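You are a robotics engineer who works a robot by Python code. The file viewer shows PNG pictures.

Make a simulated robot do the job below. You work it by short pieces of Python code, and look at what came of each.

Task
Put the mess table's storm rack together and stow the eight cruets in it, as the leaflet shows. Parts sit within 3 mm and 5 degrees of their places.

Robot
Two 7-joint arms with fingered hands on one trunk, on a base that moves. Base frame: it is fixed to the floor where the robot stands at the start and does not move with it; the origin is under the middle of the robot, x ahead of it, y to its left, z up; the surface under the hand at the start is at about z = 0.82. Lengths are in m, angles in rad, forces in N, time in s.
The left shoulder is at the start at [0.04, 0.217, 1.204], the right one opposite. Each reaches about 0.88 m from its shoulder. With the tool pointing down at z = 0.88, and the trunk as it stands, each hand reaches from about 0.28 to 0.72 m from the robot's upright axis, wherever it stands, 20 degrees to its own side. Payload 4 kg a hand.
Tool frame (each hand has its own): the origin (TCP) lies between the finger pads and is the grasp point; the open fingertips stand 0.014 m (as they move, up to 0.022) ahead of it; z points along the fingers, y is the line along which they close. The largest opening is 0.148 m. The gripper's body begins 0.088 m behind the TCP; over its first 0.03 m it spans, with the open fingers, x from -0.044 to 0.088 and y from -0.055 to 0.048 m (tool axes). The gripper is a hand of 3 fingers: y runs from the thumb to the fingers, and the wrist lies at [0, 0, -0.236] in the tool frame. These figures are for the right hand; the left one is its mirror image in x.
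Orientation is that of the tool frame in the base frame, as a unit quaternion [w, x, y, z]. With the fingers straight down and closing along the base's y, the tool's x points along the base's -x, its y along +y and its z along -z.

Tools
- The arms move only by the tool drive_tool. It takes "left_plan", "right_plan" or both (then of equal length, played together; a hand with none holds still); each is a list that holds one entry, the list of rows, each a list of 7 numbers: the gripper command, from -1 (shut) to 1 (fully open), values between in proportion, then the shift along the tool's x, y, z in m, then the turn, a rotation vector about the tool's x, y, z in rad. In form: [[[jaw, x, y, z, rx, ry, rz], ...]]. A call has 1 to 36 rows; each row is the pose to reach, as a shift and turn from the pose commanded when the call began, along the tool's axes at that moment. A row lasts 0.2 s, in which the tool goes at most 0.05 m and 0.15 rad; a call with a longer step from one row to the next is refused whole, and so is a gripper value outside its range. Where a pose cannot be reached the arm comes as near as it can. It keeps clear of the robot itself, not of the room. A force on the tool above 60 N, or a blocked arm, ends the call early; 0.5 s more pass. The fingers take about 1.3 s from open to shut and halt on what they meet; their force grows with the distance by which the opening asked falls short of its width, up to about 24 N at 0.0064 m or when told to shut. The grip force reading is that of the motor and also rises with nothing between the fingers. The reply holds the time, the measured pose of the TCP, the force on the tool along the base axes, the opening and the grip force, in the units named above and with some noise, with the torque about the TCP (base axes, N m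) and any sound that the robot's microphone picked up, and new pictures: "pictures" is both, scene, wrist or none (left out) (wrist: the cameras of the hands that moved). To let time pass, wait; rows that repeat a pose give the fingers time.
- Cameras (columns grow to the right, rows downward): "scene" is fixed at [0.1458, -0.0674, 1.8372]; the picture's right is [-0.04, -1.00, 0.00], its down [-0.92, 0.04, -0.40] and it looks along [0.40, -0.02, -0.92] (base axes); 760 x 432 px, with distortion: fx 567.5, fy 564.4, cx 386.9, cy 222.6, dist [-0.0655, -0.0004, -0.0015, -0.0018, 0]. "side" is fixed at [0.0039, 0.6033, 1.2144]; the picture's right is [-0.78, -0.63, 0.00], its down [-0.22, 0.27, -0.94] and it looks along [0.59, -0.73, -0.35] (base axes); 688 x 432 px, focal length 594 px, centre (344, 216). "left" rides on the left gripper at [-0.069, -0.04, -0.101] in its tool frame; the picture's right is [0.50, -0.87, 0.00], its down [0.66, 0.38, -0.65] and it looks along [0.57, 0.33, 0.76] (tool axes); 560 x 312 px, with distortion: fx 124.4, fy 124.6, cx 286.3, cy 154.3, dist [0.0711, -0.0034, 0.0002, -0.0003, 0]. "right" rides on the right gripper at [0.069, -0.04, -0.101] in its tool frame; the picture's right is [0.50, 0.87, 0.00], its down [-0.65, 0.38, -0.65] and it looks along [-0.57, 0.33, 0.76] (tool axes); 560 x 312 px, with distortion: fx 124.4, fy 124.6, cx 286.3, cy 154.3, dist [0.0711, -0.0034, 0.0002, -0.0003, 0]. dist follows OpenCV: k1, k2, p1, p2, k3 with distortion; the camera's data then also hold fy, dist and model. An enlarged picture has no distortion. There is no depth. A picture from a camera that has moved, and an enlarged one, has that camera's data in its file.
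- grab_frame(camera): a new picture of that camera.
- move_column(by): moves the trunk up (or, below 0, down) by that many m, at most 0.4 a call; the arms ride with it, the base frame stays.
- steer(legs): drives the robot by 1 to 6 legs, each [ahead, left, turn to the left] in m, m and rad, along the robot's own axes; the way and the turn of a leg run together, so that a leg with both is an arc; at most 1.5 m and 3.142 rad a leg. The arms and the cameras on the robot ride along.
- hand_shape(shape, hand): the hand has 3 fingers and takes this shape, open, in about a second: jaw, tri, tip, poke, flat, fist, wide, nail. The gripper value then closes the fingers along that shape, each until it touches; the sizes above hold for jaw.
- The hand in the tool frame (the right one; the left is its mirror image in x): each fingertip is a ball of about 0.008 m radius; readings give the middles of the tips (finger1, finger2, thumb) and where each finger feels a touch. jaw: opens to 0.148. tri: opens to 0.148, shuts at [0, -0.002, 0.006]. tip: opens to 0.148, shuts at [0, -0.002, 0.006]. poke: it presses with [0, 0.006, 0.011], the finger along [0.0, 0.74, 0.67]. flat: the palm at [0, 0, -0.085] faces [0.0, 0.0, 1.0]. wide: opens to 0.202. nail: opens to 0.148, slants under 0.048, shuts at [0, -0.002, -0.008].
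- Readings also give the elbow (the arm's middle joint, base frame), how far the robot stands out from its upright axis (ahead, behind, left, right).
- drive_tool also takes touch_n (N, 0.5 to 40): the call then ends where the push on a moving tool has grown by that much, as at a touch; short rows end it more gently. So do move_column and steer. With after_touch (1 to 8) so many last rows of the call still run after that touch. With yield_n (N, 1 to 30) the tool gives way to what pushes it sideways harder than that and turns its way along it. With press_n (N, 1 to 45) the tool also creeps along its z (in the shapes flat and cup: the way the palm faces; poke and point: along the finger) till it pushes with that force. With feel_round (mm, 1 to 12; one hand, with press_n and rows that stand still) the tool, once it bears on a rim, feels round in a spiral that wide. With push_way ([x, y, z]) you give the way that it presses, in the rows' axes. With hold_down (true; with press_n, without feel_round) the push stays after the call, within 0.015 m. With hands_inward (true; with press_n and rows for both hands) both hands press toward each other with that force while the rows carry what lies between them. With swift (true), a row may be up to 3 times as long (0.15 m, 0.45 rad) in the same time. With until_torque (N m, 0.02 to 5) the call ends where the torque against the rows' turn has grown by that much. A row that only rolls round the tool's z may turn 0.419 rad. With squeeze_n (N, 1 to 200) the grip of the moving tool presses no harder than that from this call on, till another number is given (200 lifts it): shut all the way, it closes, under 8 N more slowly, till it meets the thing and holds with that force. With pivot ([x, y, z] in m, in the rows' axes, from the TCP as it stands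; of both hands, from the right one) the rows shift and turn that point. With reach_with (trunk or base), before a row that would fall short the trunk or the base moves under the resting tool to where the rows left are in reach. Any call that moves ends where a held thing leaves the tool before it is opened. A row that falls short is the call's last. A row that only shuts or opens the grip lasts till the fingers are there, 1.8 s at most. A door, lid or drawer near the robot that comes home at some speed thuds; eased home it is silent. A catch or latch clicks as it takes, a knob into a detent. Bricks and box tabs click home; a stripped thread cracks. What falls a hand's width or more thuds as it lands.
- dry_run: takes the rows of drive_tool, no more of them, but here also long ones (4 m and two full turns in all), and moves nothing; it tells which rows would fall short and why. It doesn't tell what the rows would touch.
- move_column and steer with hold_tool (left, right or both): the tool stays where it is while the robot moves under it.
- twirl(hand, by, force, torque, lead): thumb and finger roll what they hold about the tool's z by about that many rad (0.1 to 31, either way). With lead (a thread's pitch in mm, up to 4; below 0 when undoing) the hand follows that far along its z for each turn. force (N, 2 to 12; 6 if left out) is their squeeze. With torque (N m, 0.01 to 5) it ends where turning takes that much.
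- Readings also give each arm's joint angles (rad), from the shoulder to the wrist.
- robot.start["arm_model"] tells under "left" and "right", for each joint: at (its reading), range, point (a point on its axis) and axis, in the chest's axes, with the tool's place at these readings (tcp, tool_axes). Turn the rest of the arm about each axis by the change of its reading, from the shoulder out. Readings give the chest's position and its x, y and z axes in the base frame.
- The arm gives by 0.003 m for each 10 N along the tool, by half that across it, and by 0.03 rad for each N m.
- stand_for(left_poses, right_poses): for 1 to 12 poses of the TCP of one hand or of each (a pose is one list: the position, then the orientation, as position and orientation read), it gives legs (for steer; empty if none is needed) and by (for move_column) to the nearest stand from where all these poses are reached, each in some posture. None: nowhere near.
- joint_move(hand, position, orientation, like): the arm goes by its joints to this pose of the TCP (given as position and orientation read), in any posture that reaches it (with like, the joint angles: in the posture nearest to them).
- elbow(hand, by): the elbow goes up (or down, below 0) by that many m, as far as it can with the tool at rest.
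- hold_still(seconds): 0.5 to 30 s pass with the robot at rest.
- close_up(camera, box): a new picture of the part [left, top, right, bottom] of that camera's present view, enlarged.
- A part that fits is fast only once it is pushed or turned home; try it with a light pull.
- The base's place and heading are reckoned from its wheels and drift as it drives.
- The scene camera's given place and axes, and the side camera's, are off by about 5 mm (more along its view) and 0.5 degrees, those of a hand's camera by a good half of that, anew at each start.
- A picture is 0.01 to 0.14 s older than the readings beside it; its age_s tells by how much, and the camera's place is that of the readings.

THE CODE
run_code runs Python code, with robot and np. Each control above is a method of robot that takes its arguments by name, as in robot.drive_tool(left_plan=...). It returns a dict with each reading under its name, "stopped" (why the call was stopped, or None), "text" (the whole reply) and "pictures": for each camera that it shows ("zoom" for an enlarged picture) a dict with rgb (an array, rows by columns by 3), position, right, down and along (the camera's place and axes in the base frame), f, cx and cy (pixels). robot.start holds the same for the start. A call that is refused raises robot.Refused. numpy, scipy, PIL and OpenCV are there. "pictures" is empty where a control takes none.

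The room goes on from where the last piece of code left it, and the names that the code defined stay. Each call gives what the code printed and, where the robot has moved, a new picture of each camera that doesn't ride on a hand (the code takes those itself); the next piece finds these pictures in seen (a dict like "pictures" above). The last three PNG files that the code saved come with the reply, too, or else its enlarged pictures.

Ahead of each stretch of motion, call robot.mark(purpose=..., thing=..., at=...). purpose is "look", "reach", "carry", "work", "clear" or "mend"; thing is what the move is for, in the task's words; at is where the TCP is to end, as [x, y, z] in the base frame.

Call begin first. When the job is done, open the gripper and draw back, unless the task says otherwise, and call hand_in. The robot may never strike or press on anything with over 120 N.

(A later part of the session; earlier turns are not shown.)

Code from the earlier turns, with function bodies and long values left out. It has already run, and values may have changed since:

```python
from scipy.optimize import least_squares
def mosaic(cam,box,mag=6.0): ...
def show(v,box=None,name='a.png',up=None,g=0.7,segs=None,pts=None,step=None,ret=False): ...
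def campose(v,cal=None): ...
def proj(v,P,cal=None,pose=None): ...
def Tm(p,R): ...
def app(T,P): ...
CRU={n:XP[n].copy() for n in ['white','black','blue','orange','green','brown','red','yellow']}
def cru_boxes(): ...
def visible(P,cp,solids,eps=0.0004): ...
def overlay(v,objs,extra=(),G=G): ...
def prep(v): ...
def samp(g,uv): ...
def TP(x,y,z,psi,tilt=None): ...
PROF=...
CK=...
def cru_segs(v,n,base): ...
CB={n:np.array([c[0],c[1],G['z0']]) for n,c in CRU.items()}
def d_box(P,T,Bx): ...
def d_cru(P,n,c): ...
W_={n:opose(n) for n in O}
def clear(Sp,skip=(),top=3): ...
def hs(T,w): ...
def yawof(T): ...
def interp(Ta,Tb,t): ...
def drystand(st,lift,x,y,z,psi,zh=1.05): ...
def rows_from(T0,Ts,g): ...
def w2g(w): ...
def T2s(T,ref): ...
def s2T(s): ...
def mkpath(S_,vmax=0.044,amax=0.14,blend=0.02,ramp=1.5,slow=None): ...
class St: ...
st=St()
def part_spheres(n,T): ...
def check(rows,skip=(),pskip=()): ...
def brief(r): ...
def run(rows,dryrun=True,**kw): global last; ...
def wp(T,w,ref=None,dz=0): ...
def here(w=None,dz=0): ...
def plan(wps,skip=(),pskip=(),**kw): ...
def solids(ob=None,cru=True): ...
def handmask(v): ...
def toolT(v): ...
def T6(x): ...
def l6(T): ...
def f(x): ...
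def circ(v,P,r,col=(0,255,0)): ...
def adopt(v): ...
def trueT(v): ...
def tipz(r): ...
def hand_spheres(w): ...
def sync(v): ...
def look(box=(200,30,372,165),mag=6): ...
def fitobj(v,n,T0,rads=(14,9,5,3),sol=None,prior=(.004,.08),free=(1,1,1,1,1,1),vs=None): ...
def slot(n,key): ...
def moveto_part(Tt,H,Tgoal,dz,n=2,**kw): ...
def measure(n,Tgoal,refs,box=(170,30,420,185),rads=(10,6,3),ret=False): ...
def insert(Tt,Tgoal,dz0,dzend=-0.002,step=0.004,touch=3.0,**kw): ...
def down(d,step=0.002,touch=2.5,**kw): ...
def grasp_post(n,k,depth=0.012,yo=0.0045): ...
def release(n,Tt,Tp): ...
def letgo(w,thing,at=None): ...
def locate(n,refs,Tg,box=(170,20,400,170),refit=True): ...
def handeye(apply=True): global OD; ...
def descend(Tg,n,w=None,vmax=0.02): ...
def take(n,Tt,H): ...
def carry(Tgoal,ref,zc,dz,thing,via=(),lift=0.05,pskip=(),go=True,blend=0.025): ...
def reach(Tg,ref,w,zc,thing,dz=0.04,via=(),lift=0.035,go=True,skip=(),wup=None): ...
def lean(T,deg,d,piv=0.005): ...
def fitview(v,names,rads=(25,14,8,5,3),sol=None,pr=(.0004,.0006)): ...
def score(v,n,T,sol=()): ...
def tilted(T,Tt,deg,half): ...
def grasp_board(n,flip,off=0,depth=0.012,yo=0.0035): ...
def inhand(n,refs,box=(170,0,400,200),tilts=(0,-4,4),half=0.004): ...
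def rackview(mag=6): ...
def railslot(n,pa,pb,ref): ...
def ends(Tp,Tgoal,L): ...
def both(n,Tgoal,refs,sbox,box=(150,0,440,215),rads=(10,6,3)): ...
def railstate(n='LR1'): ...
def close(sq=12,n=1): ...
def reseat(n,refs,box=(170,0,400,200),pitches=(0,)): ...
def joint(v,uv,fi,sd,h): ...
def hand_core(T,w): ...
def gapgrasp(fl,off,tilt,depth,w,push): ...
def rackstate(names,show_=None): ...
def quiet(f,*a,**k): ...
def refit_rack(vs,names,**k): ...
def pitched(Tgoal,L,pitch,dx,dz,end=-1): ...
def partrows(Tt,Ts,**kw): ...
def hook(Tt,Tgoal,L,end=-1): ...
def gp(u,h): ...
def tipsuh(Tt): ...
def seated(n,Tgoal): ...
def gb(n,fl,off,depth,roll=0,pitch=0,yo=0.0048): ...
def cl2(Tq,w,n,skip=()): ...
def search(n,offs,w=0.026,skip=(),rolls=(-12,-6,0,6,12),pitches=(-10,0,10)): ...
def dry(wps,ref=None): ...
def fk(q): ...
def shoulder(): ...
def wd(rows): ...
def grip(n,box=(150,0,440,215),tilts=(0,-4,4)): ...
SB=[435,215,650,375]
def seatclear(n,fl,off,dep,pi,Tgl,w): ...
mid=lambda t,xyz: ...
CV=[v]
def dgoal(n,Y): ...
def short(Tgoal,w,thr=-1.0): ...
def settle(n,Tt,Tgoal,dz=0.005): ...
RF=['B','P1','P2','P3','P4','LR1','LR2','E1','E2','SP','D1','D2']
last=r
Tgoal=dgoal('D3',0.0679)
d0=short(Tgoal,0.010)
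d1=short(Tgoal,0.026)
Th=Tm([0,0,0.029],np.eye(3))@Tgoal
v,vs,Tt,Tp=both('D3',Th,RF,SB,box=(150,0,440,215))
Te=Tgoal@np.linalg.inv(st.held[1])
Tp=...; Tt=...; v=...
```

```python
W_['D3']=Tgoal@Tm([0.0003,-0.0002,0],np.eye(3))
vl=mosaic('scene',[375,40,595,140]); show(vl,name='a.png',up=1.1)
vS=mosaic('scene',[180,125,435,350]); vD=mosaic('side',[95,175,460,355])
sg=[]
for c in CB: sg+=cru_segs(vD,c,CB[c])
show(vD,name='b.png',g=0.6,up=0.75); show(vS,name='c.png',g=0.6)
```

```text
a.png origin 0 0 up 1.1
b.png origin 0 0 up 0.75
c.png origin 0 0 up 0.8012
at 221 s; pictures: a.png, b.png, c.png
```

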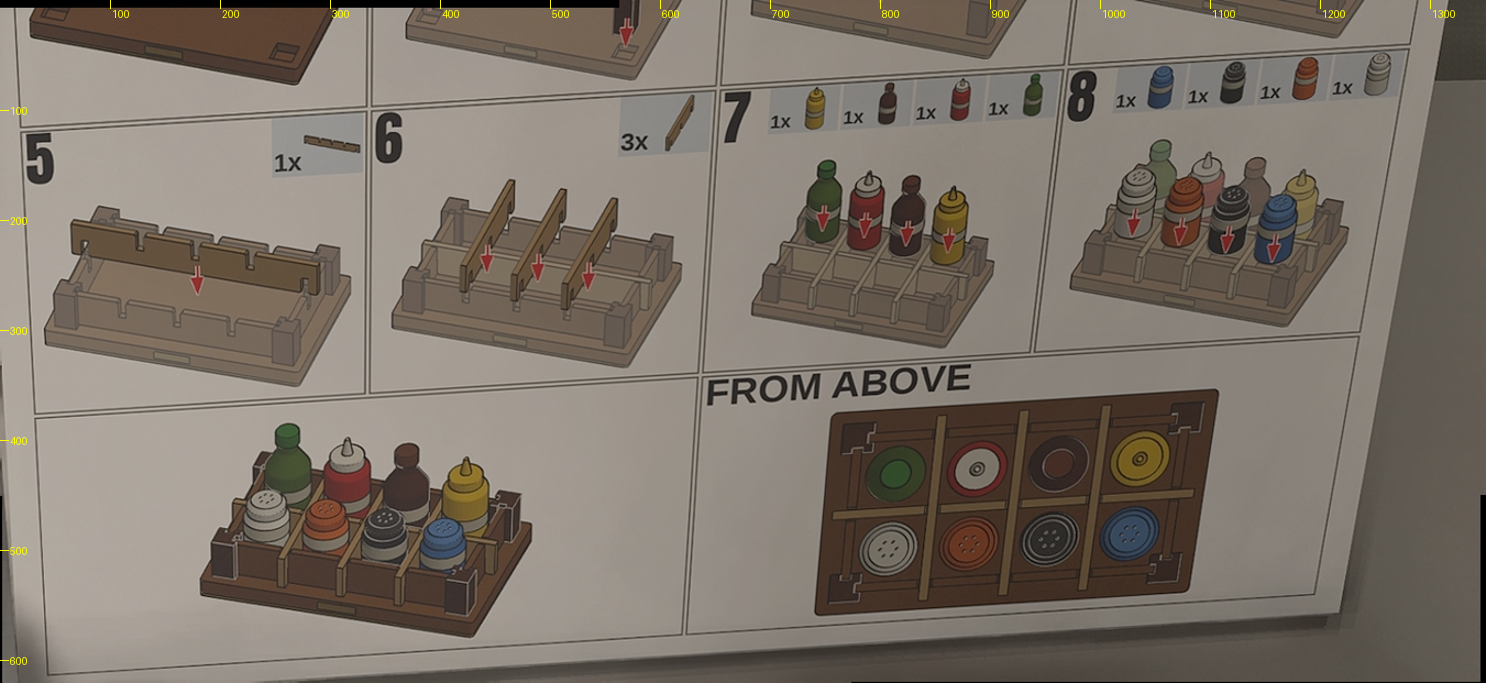

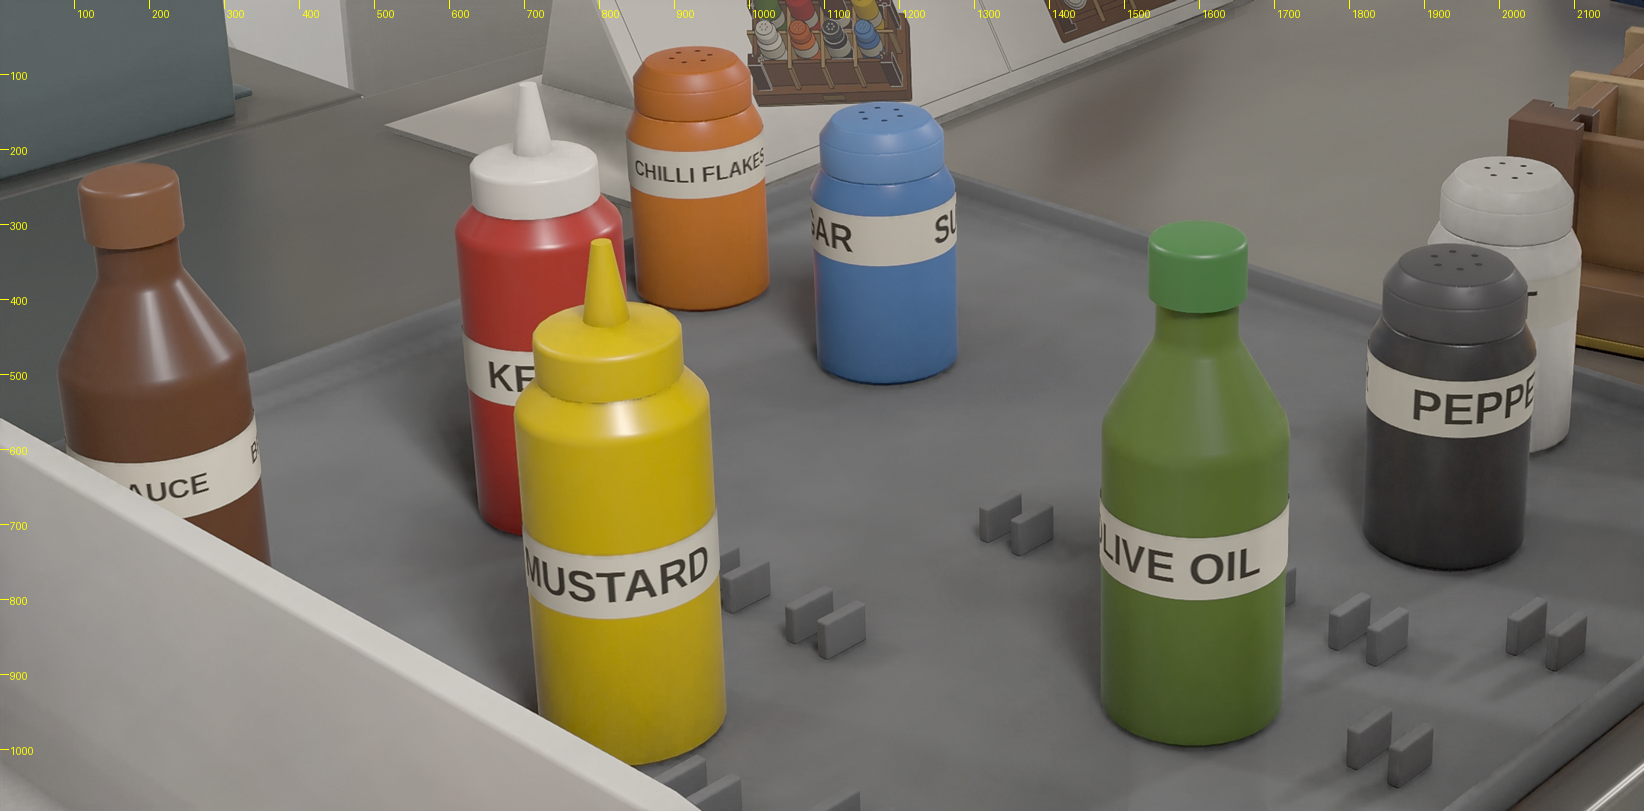

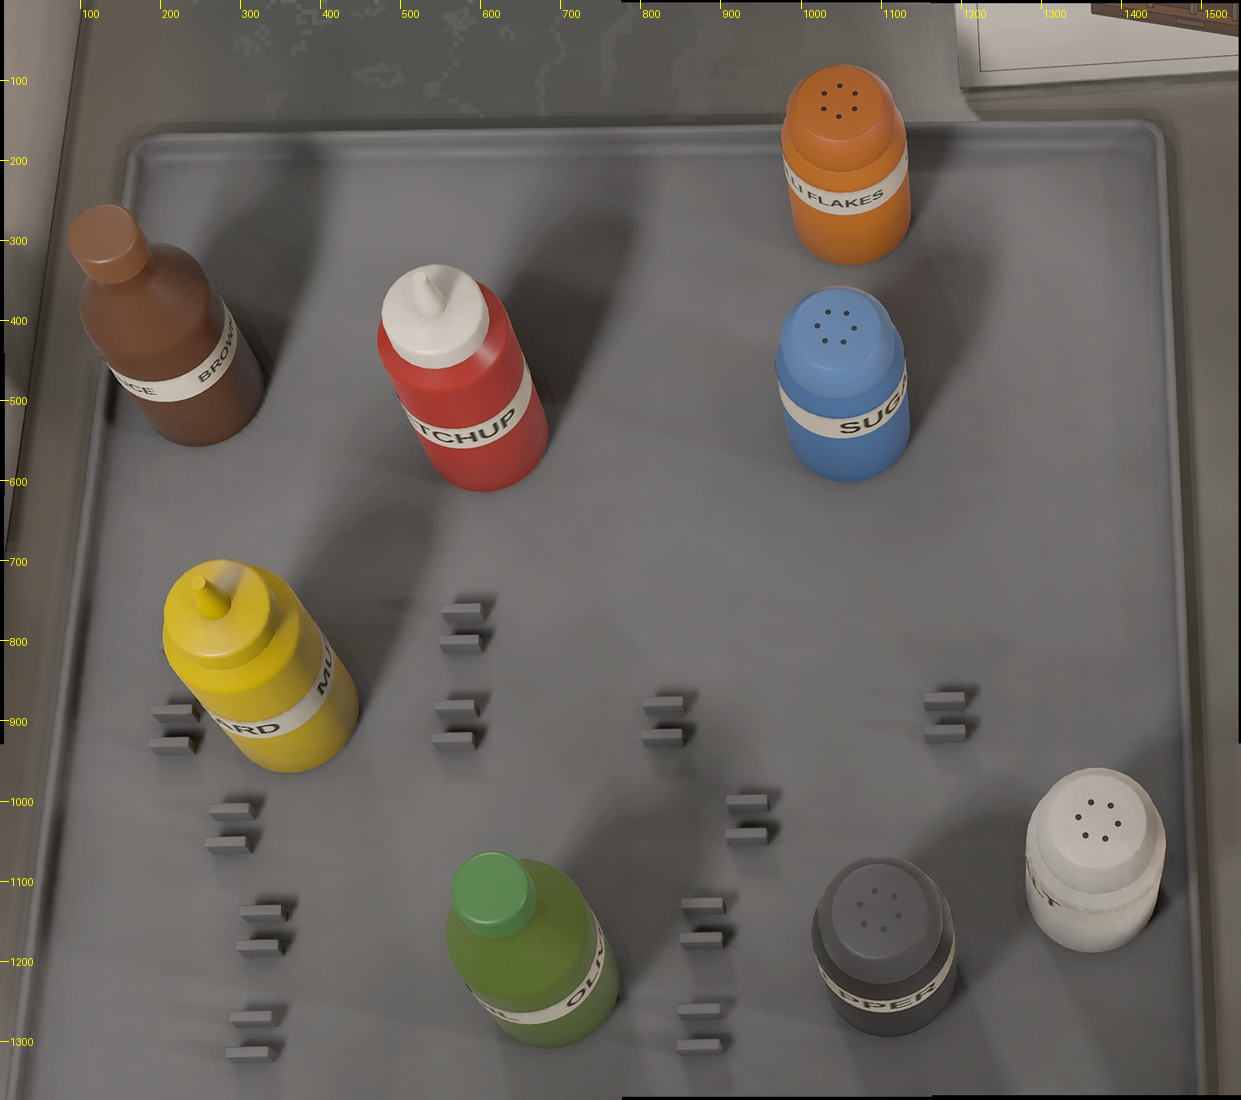

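```python
CS={}
for n in CB:
    k=CK[n]
    CS[n]=dict({'shaker':dict(R=.024,zs=.066,z0=.072,rc=.0205,z1=.084,zt=.091,rt=.0155,l0=.041,l1=.058),
           'bottle':dict(R=.025,zs=.085,zn=.112,rn=.0105,z0=.122,rc=.0125,zt=.137,l0=.042,l1=.058),
           'squeeze':dict(R=.025,zs=.095,z0=.104,rs=.018,rc=.018,z1=.118,n0=.0058,n1=.0028,zt=.139,l0=.044,l1=.06)}[k])
def cprof(n,s=None):
    s=s or CS[n]; k=CK[n]; b=0.0008
    if k=='shaker': pr=[(0,s['R']-b),(b,s['R']),(s['zs'],s['R']),(s['z0'],s['rc']),(s['z1'],s['rc']),(s['zt'],s['rt'])]; rings=[(b/3,s['R']-b/3),(s['zs'],s['R']),(s['z1'],s['rc']),(s['zt'],s['rt'])]; inner=[(s['z0'],s['rc'])]
    elif k=='bottle': pr=[(0,s['R']-b),(b,s['R']),(s['zs'],s['R']),(s['zn'],s['rn']),(s['z0'],s['rn']),(s['z0']+1e-5,s['rc']),(s['zt'],s['rc'])]; rings=[(b/3,s['R']-b/3),(s['zs'],s['R']),(s['zt']-b/3,s['rc']-b/3)]; inner=[(s['z0'],s['rc'])]
    else: pr=[(0,s['R']-b),(b,s['R']),(s['zs'],s['R']),(s['z0'],s['rs']),(s['z0']+1e-5,s['rc']),(s['z1'],s['rc']),(s['z1']+1e-5,s['n0']),(s['zt'],s['n1'])]; rings=[(b/3,s['R']-b/3),(s['zs'],s['R']),(s['z1']-b/3,s['rc']-b/3),(s['zt'],s['n1'])]; inner=[(s['z0'],s['rc'])]
    return np.array(pr),np.array(rings),np.array(inner+[(s['l0'],s['R']+.0002),(s['l1'],s['R']+.0002)])
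def cfeat(n,cp,s=None,lay=None):
    """points and tangents in the cruet's frame, for a camera at cp (cruet frame)"""
    pr,rings,inner=cprof(n,s); rho=np.hypot(cp[0],cp[1]); phi=np.arctan2(cp[1],cp[0]); P=[];D=[];K=[]
    if lay is None:
        lay=[max(0,int((z1-z0)/0.002)) for (z0,r0),(z1,r1) in zip(pr[:-1],pr[1:])],[max(10,int(2*np.pi*r/0.002)) for z,r in np.vstack([rings,inner])],phi
    for m,(z0,r0),(z1,r1) in zip(lay[0],pr[:-1],pr[1:]):
        if m<2: continue
        k=(r1-r0)/(z1-z0); c=(r0-k*(z0-cp[2]))/rho; t=np.linspace(0.08,0.92,m)
        for sg in(-1,1):
            th=phi+sg*np.arccos(np.clip(c,-1,1)); r=r0+(r1-r0)*t; P.append(np.c_[r*np.cos(th),r*np.sin(th),z0+(z1-z0)*t]); D.append(np.tile([k*np.cos(th),k*np.sin(th),1],(m,1))); K+=[0 if abs(c)<0.98 else -1]*m
    for i,(m,(z,r)) in enumerate(zip(lay[1],np.vstack([rings,inner]))):
        th=lay[2]+np.arange(m)*2*np.pi/m; P.append(np.c_[r*np.cos(th),r*np.sin(th),z+0*th]); D.append(np.c_[-np.sin(th),np.cos(th),0*th]); K+=[1 if i<len(rings) else 2]*m
    D=np.vstack(D); return np.vstack(P),D/np.linalg.norm(D,axis=1)[:,None],np.array(K),lay
def chit(pr,P,cp,tt,eps):
    d=cp-P; d/=np.linalg.norm(d,axis=1)[:,None]; Q=P[:,None]+d[:,None]*tt[None,:,None]
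    return ((np.hypot(Q[...,0],Q[...,1])<np.interp(Q[...,2],pr[:,0],pr[:,1])-eps)&(Q[...,2]>eps)&(Q[...,2]<pr[-1,0]-eps)).any(1)
CT={n:Tm(CB[n],np.eye(3)) for n in CB}
def cvis(v,n,T,others=None,wood_=True):
    p,A=campose(v); cp=app(np.linalg.inv(T),p); P,D,K,lay=cfeat(n,cp); pr=cprof(n)[0]
    ok=(K>=0)&~chit(pr,P,cp,np.arange(0.001,0.16,0.001),0.0004)
    # rings count only as outline
    ok&=(K!=1)|~chit(pr,P,cp,-np.arange(0.001,0.16,0.001),0.0004)
    Pw=app(T,P); ok&=((Pw-p)@A[:,2]>0.03)
    for m,Tn in (CT if others is None else others).items():
        if m!=n:
            Ti=np.linalg.inv(Tn); q=cprof(m)[0].copy(); q[:,1]+=0.002; ok&=~chit(q,app(Ti,Pw),app(Ti,p),np.arange(0.002,0.45,0.002),0)
    if wood_: ok&=visible(Pw,p,solids(cru=False))
    for Th,w in v.get('hand',[]):
        Sp=hs(Th,w); d=p-Pw; L=np.linalg.norm(d,axis=1); d/=L[:,None]; c=Sp[None,:,:3]-Pw[:,None]; t=np.clip((c*d[:,None]).sum(2),0,L[:,None]); 
        use=np.linalg.norm(Sp[:,:3]-p,axis=1)>Sp[:,3]+0.012
        ok&=~((np.linalg.norm(c-t[...,None]*d[:,None],axis=2)<Sp[None,:,3]+0.002)&use[None]).any(1)
    return P,D,ok,lay
def cmatch(v,n,T,rad,minc=0.012):
    P,D,ok,lay=cvis(v,n,T); P=app(T,P); D=D@T[:3,:3].T; p,A=campose(v); dep=(P-p)@A[:,2]
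    uv=proj(v,P,pose=(p,A)); tn=proj(v,P+D*0.0005,pose=(p,A))-uv; ln=np.linalg.norm(tn,axis=1); tn/=ln[:,None]+1e-9; nn=tn[:,::-1]*[1,-1]
    H,W=v['rgb'].shape[:2]; ok&=(uv[:,0]>rad+6)&(uv[:,0]<W-rad-6)&(uv[:,1]>rad+6)&(uv[:,1]<H-rad-6)&(ln>0.2*v['f']*0.0005/np.abs(dep))
    i=np.where(ok)[0]
    if len(i)==0: return None
    s=np.arange(-rad-3,rad+3.01,0.5); g=prep(v)
    prof=np.mean([samp(g,uv[i,None]+nn[i,None]*s[None,:,None]+tn[i,None]*q) for q in (-2,-1,0,1,2)],0)
    gr=np.linalg.norm(prof[:,2:]-prof[:,:-2],axis=2); ss=s[1:-1]
    pk=np.zeros_like(gr,bool); pk[:,1:-1]=(gr[:,1:-1]>=gr[:,2:])&(gr[:,1:-1]>=gr[:,:-2]); pk&=np.abs(ss)<=rad
    sc_=np.where(pk,np.minimum(gr,0.07)*np.exp(-0.5*(ss/(rad*0.8))**2)+gr*0.05,0); j=sc_.argmax(1).clip(4,len(ss)-5); ar=np.arange(len(i))
    a,b,c=gr[ar,j-1],gr[ar,j],gr[ar,j+1]; off=ss[j]+0.5*np.clip(0.5*(a-c)/(a-2*b+c-1e-9),-1,1); c1,c2=prof[ar,j+1-5],prof[ar,j+1+5]
    good=(b>minc)&pk[ar,j]&(c1.max(1)>0.02)&(c2.max(1)>0.02); i=i[good]
    if len(i)==0: return None
    return dict(v=v,i=i,lay=lay,q=uv[i]+nn[i]*off[good,None],nn=nn[i],ps=(p,A),sc=dep[i]/v['f']*1000)
def cres(m,n,T,s=None):
    P=cfeat(n,app(np.linalg.inv(T),m['ps'][0]),s,m['lay'])[0][m['i']]
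    return ((proj(m['v'],app(T,P),pose=m['ps'])-m['q'])*m['nn']).sum(1)
def cfit(vs,n,T0,rads=(14,8,5,3),free=(1,1,0,0,0),shape=False,prior=(.004,.06),piv=0.05,pr_=True):
    fr=np.array(list(free)+[0],bool); nf=fr.sum(); keys=list(CS[n]) if shape else []; s0=dict(CS[n]); y=np.zeros(nf+len(keys)); c=Tm([0,0,piv],np.eye(3)); ci=np.linalg.inv(c)
    def mk(y):
        x=np.zeros(6); x[fr]=y[:nf]; return T0@c@T6(x)@ci,{**s0,**{k:s0[k]+d for k,d in zip(keys,y[nf:])}}
    pw=np.r_[np.repeat(prior,3)[fr],np.full(len(keys),0.003)]
    for rad in rads:
        T,CS[n]=mk(y); M=[m for v in vs for m in [cmatch(v,n,T,rad)] if m]
        def f(y):
            T,s=mk(y); return np.concatenate([cres(m,n,T,s) for m in M]+[y/pw])
        so=least_squares(f,y,loss='cauchy',f_scale=max(0.7,rad/5),x_scale=pw); y=so.x
    T,CS[n]=mk(y); r=f(y); sd=np.sqrt(np.diag(np.linalg.inv(so.jac.T@so.jac)))
    if pr_: print(n,'n',[len(m['i']) for m in M],'med',[round(float(np.median(np.abs(cres(m,n,T)))),2) for m in M],'d',np.round(y[:nf]*1000,2),'sd',np.round(sd[:nf]*1000,1))
    return T
def cpts(v,n,T):
    P,D,ok,lay=cvis(v,n,T); a=proj(v,app(T,P[ok]-D[ok]*0.0006)); b=proj(v,app(T,P[ok]+D[ok]*0.0006)); return list(zip(a,b))
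sg=[]
for n in CB: sg+=cpts(vD,n,CT[n])
show(vD,name='b.png',g=0.6,up=0.75,segs=sg)
```

```text
b.png origin 0 0 up 0.75
at 221 s; pictures: b.png
```

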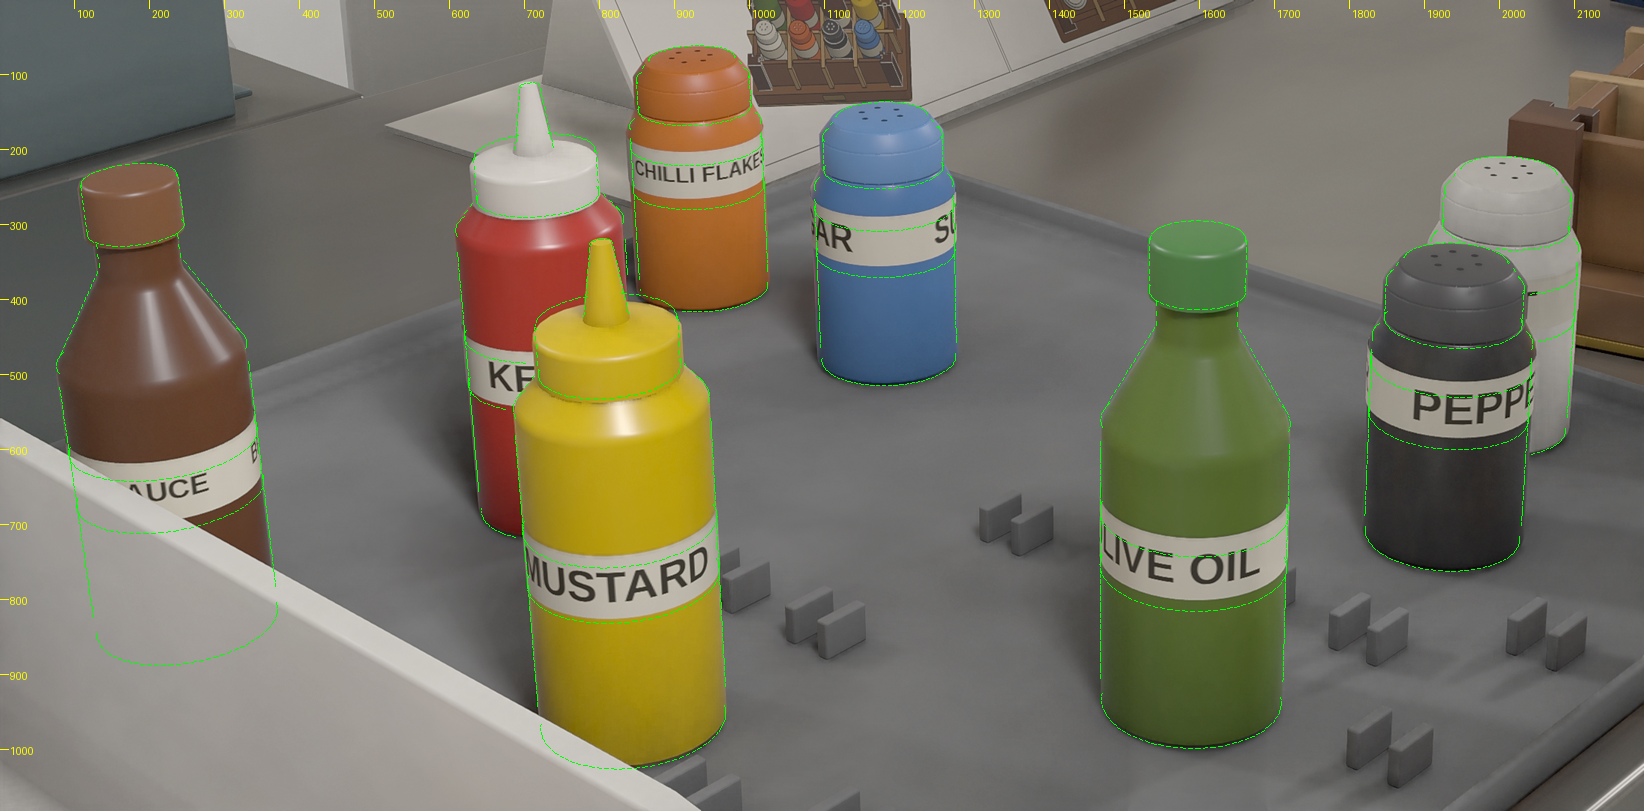

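```python
for n in CB:
    CS[n]['l0']=0.0455; CS[n]['l1']=0.0638
    if CK[n]=='squeeze': CS[n]['z1']=0.116
for u,w in zip(CV,(0.024,0.008,0.026,0.01)): u['hand']=[(trueT(u),w)]
for n in CB:
    CT[n]=cfit([vS,vD],n,CT[n],rads=(6,4,3),shape=True); print('   ',{k:round(x*1000,1) for k,x in CS[n].items()},CT[n][:3,3].round(4))
sg=[]
for n in CB: sg+=cpts(vS,n,CT[n])
show(vS,name='a.png',g=0.6,segs=sg)
sg=[]
for n in CB: sg+=cpts(CV[0],n,CT[n])
show(CV[0],name='b.png',g=0.6,segs=sg)
```

```text
white n [294, 193] med [0.34, 0.2] d [ 0.04 -0.02] sd [0. 0.]
    {'R': np.float64(25.1), 'zs': np.float64(65.3), 'z0': np.float64(73.6), 'rc': np.float64(21.5), 'z1': np.float64(84.5), 'zt': np.float64(90.5), 'rt': np.float64(17.2), 'l0': np.float64(45.7), 'l1': np.float64(63.6)} [ 0.4165 -0.1083  0.8236]
black n [302, 307] med [0.32, 0.42] d [-0.2 -0. ] sd [0. 0.]
    {'R': np.float64(25.0), 'zs': np.float64(64.8), 'z0': np.float64(73.5), 'rc': np.float64(21.5), 'z1': np.float64(83.8), 'zt': np.float64(90.3), 'rt': np.float64(17.1), 'l0': np.float64(45.4), 'l1': np.float64(63.6)} [ 0.3876 -0.0311  0.8236]
blue n [298, 309] med [0.28, 0.24] d [ 0.67 -0.12] sd [0. 0.]
    {'R': np.float64(25.0), 'zs': np.float64(65.3), 'z0': np.float64(73.5), 'rc': np.float64(21.4), 'z1': np.float64(84.5), 'zt': np.float64(90.5), 'rt': np.float64(16.9), 'l0': np.float64(45.5), 'l1': np.float64(63.6)} [ 0.613  -0.0194  0.8236]
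orange n [300, 295] med [0.24, 0.19] d [ 0.84 -0.13] sd [0. 0.]
    {'R': np.float64(25.0), 'zs': np.float64(64.6), 'z0': np.float64(73.5), 'rc': np.float64(21.4), 'z1': np.float64(84.4), 'zt': np.float64(90.4), 'rt': np.float64(17.0), 'l0': np.float64(45.4), 'l1': np.float64(63.6)} [ 0.712  -0.0223  0.8236]
green n [291, 321] med [0.45, 0.39] d [-0.21  0.24] sd [0. 0.]
    {'R': np.float64(25.0), 'zs': np.float64(83.6), 'zn': np.float64(109.3), 'rn': np.float64(10.8), 'z0': np.float64(121.5), 'rc': np.float64(12.9), 'zt': np.float64(137.0), 'l0': np.float64(45.4), 'l1': np.float64(63.6)} [0.3885 0.0951 0.8236]
brown n [304, 226] med [0.5, 0.35] d [-0.02  0.41] sd [0. 0.]
    {'R': np.float64(24.8), 'zs': np.float64(84.4), 'zn': np.float64(109.6), 'rn': np.float64(10.9), 'z0': np.float64(121.5), 'rc': np.float64(12.8), 'zt': np.float64(137.2), 'l0': np.float64(45.4), 'l1': np.float64(63.6)} [0.6394 0.2455 0.8236]
red n [332, 221] med [0.3, 0.33] d [0.77 0.09] sd [0. 0.]
    {'R': np.float64(25.0), 'zs': np.float64(94.2), 'z0': np.float64(103.5), 'rs': np.float64(19.2), 'rc': np.float64(18.9), 'z1': np.float64(115.4), 'n0': np.float64(6.4), 'n1': np.float64(2.4), 'zt': np.float64(139.5), 'l0': np.float64(45.4), 'l1': np.float64(63.6)} [0.6148 0.1282 0.8236]
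yellow n [333, 324] med [0.33, 0.27] d [-0.21  0.26] sd [0. 0.]
    {'R': np.float64(25.0), 'zs': np.float64(94.4), 'z0': np.float64(103.6), 'rs': np.float64(18.7), 'rc': np.float64(18.9), 'z1': np.float64(115.5), 'n0': np.float64(6.4), 'n1': np.float64(2.6), 'zt': np.float64(139.5), 'l0': np.float64(45.4), 'l1': np.float64(63.7)} [0.4995 0.1989 0.8236]
a.png origin 0 0 up 0.8012
b.png origin 0 0 up 0.8251
at 221 s; pictures: a.png, b.png
```

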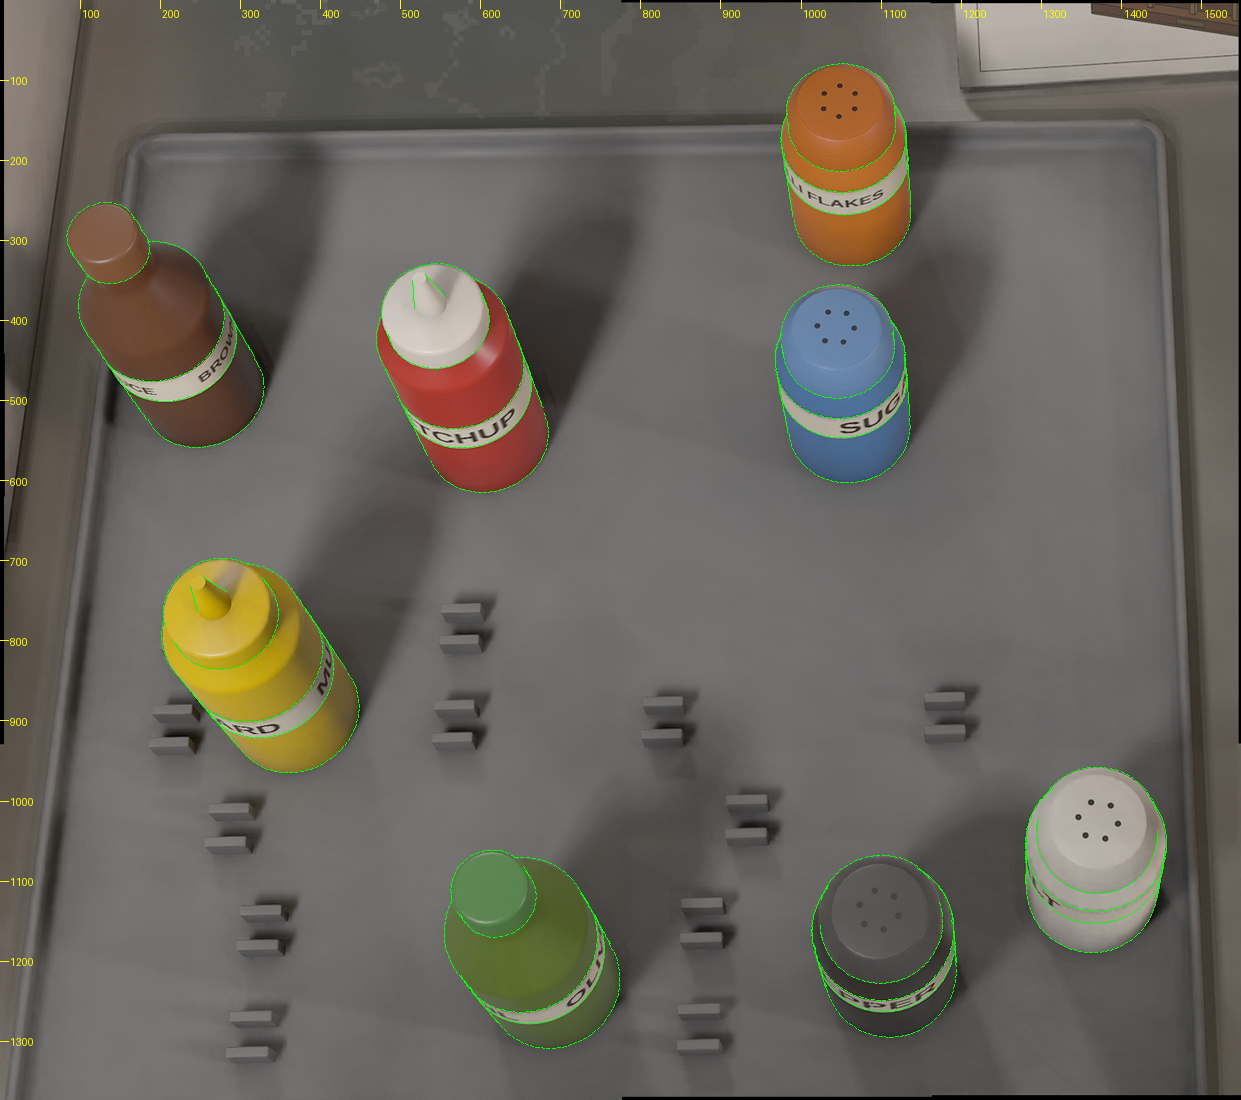

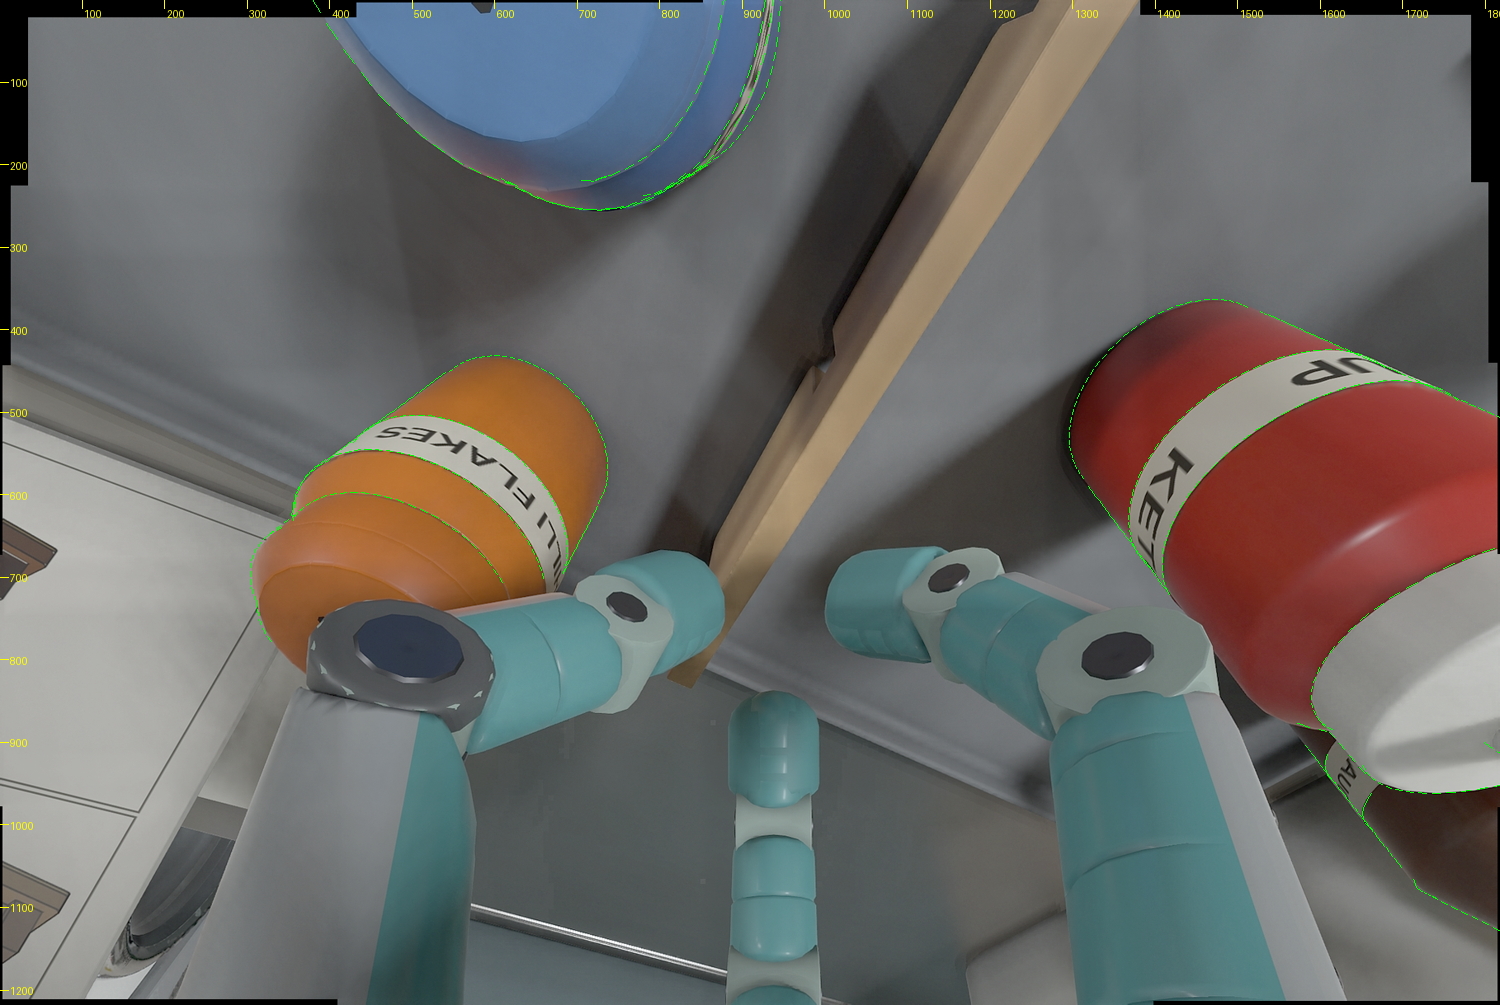

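```python
for k in set(CK.values()):
    ns=[n for n in CK if CK[n]==k]; m={q:float(np.mean([CS[n][q] for n in ns])) for q in CS[ns[0]]}; m['R']=0.025
    for n in ns: CS[n]=dict(m)
    PROF[k]=[tuple(x) for x in cprof(ns[0])[0]]
for n in CB: CB[n]=CT[n][:3,3].copy()
CRU.clear()
GZ={'shaker':0.0795,'bottle':0.129,'squeeze':0.110}; GW={'shaker':0.043,'bottle':0.026,'squeeze':0.038}
CELL={'green':(.034,.102),'red':(.034,.034),'brown':(.034,-.034),'yellow':(.034,-.102),'white':(-.034,.102),'orange':(-.034,.034),'black':(-.034,-.034),'blue':(-.034,-.102)}
def cell(n): return Tm(app(W_['B'],[*CELL[n],0]),np.eye(3))
def cgrasp(n,base,psi,ln=0):
    T=TP(base[0],base[1],base[2]+GZ[CK[n]]+0.006,psi)
    return lean(T,ln,shoulder()[:2]-np.array(base[:2]),piv=0.006) if ln else T
T=cgrasp('brown',CB['brown'],41,4); print(app(T,[0,0,-0.236]),CB['brown'])
ORD=['yellow','brown','red','green','blue','black','orange','white']
sav=dict(CB)
for n in ORD:
    out=[]
    for psi in (-19,11,26,41,56,71,101):
        a=clear(hs(cgrasp(n,CB[n],psi),GW[CK[n]]+0.018),[n],1)[0]; b=clear(hs(cgrasp(n,cell(n)[:3,3],psi),GW[CK[n]]+0.012),[n],1)[0]; out.append(f'{psi}: {a[1]:.0f}/{b[1]:.0f}')
    print(n,' | '.join(out),'wrist',wd(wp(cgrasp(n,CB[n],41),0)),wd(wp(cgrasp(n,cell(n)[:3,3],41),0)))
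    CB[n]=cell(n)[:3,3]
CB.update(sav)
```

```text
[0.6542 0.2535 1.194 ] [0.6394 0.2455 0.8236]
yellow -19: 69/50 | 11: 75/51 | 26: 68/48 | 41: 63/47 | 56: 60/46 | 71: 62/46 | 101: 68/50 wrist [0.506] [0.563]
brown -19: 36/19 | 11: 38/14 | 26: 33/15 | 41: 30/19 | 56: 28/25 | 71: 29/32 | 101: 36/18 wrist [0.643] [0.505]
red -19: 83/13 | 11: 82/-3 | 26: 86/2 | 41: 94/13 | 56: 102/24 | 71: 96/32 | 101: 80/12 wrist [0.579] [0.458]
green -19: 77/19 | 11: 76/14 | 26: 79/15 | 41: 84/19 | 56: 91/25 | 71: 87/32 | 101: 74/18 wrist [0.36] [0.408]
blue -19: 22/-10 | 11: 40/1 | 26: 51/13 | 41: 44/18 | 56: 34/13 | 71: 26/2 | 101: 25/-10 wrist [0.556] [0.537]
black -19: 24/-11 | 11: 8/-4 | 26: 7/-1 | 41: 12/7 | 56: 21/10 | 71: 32/4 | 101: 23/-11 wrist [0.347] [0.48]
orange -19: 75/-10 | 11: 80/-4 | 26: 72/-1 | 41: 66/7 | 56: 63/13 | 71: 64/2 | 101: 76/-10 wrist [0.651] [0.426]
white -19: 50/-11 | 11: 42/-4 | 26: 43/-1 | 41: 48/7 | 56: 37/10 | 71: 35/4 | 101: 47/-11 wrist [0.375] [0.376]
at 221 s; pictures: none, as the robot has not moved
```

```python
def cgrasp(n,base,psi,ln=0):
    T=TP(base[0],base[1],base[2]+GZ[CK[n]]+0.006,psi)
    return lean(T,ln,np.array(base[:2])-shoulder()[:2],piv=0.006) if ln else T
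_hs0=hs
def armview(v,Tt,w):
    v['hand']=[(Tt,w)]
    if v['cam']!='right':
        wr=app(Tt,[0,0,-0.236]); el=np.array(last['right_elbow']); sh=shoulder()
        v['arm']=np.vstack([np.c_[np.linspace(wr,el,16),np.full(16,0.075)],np.c_[np.linspace(el,sh,12),np.full(12,0.085)]])
    return v
_cvis=cvis
def cvis(v,n,T,others=None,wood_=True):
    P,D,ok,lay=_cvis(v,n,T,others,wood_)
    if 'arm' in v:
        p,A=campose(v); Pw=app(T,P); Sp=v['arm']; d=p-Pw; L=np.linalg.norm(d,axis=1); d/=L[:,None]; c=Sp[None,:,:3]-Pw[:,None]; t=np.clip((c*d[:,None]).sum(2),0,L[:,None])
        ok&=~(np.linalg.norm(c-t[...,None]*d[:,None],axis=2)<Sp[None,:,3]).any(1)
    return P,D,ok,lay
HB=(170,20,410,190)
def clocate(n,Tg,Th):
    v=look(HB); Tt=trueT(v); armview(v,Tt,st.w)
    # start from the commanded pose and from the arm's own reading; keep the better fit
    best=None
    for T0 in (CT[n],Tm(Tt[:3,3]-s2T(st.cmd)[:3,3],np.eye(3))@CT[n]):
        T=cfit([v],n,T0,rads=(22,12,6,3),free=(1,1,1,0,0)); m=cmatch(v,n,T,3); sc=(np.abs(cres(m,n,T))<1).sum()
        if best is None or sc>best[0]: best=(sc,T)
    d=CT[n][:3,3]-best[1][:3,3]; v['dv'][:3]+=d; Tt=trueT(v); armview(v,Tt,st.w)
    print('tool vs hover mm',np.round((Tt[:3,3]-Th[:3,3])*1000,1),'score',best[0]); st.cmd=T2s(Tt,st.cmd[3])
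    show(v,segs=cpts(v,n,CT[n]),up=0.7); return v,Tt
def creach(n,psi=50,ln=0,zc=1.0,dz=0.04,via=(),go=True):
    Tg=cgrasp(n,CB[n],psi,ln); w=GW[CK[n]]+0.018
    h=wp(Tg,w,ref=psi,dz=dz); m=h.copy(); m[2]=max(zc,h[2]+0.012); u=here(dz=0.035); u2=here(); u2[2]=max(zc,u[2]+0.005)
    P=np.array([u2]+[np.r_[x,0,0,0,0] for x in via]+[m]); L=np.r_[0,np.cumsum(np.linalg.norm(np.diff(P[:,:2],axis=0),axis=1))]; P[:,3:7]=u2[3:7]+(h[3:7]-u2[3:7])*(L/L[-1])[:,None]
    rows=plan([u]+list(P)+[h],blend=0.022); print('wrist',wd(rows).min(),wd(rows).max(),wd(wp(Tg,w)))
    if not go: return Tg,rows
    robot.mark(purpose='reach',thing=NAME[n],at=Tg[:3,3].tolist()); run(rows)
    Th=Tg.copy(); Th[2,3]+=dz; clocate(n,Tg,Th); return Tg,rows
NAME={'yellow':'mustard cruet','brown':'brown sauce cruet','red':'ketchup cruet','green':'olive oil cruet','blue':'sugar cruet','black':'pepper cruet','orange':'chilli flakes cruet','white':'salt cruet'}
Tg,rows=creach('yellow',dz=0.03,zc=1.005,go=False); print(rows[:,[0,1,2,3,6]].round(3))
```

```text
16 rows; clearance hand/part [('LR2', 1.7), ('D3', 5.2), ('SP', 7.0)] []
wrist 0.336 0.499 [0.506]
[[ 0.367 -0.291  0.919 14.557  0.026]
 [ 0.367 -0.291  0.959 14.567  0.026]
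 [ 0.37  -0.281  0.998 15.311  0.027]
 [ 0.38  -0.242  1.005 18.158  0.029]
 [ 0.391 -0.201  1.005 21.09   0.032]
 [ 0.402 -0.16   1.005 24.022  0.034]
 [ 0.413 -0.12   1.005 26.954  0.036]
 [ 0.424 -0.079  1.005 29.887  0.039]
 [ 0.435 -0.039  1.005 32.819  0.041]
 [ 0.446  0.002  1.005 35.751  0.044]
 [ 0.457  0.042  1.005 38.683  0.046]
 [ 0.468  0.083  1.005 41.615  0.049]
 [ 0.479  0.123  1.005 44.547  0.051]
 [ 0.49   0.164  1.005 47.479  0.054]
 [ 0.499  0.196  0.987 49.771  0.056]
 [ 0.499  0.199  0.97  50.     0.056]]
at 221 s; pictures: none, as the robot has not moved
```

```python
Tg,rows=creach('yellow',dz=0.03,zc=1.005)
RF=['B','P1','P2','P3','P4','LR1','LR2','E1','E2','SP','D1','D2','D3']
vs=rackstate(RF[1:],'b.png')
```

```text
16 rows; clearance hand/part [('LR2', 1.7), ('D3', 5.2), ('SP', 7.0)] []
wrist 0.336 0.499 [0.506]
t 226.0 pos [0.4987 0.1964 0.9715] psi 50.05 err mm [-0.8 -2.5  1.9] F [-0.3, 0.3, 0.7] M [0.03, 0.0, 0.01] w 0.054 gf 0.1 | stop: None
    right joints allow a turn about the tool's z of: [1.745, -4.887]
yellow n [317] med [0.33] d [-0.68  1.09  1.13] sd [0.  0.  0.1]
yellow n [317] med [0.34] d [ 1.68 -1.25 -1.67] sd [0.  0.  0.1]
tool vs hover mm [-1.7  1.3  1.7] score 272
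a.png origin 0 0 up 0.7
P1 [  68.8 -136.2] 90.4 | P2 [ 68.8 135.4] 179.5 | P3 [ -68.1 -136.1] 0.1 | P4 [-67.8 135.8] -89.6 | LR1 [68.3 -0.3] 90.0 | LR2 [-67.6   0.2] -90.0 | E1 [   0.9 -136.1] -0.1 | E2 [  0.9 135.5] -0.0 | SP [0.1 0.2] 90.0 | D1 [  0.5 -68. ] 0.1 | D2 [0.2 0.3] -0.2 | D3 [ 0.7 67.8] -0.1 | 
b.png origin 0 0 up 1.0
at 226 s; pictures: scene, side, a.png, b.png
```

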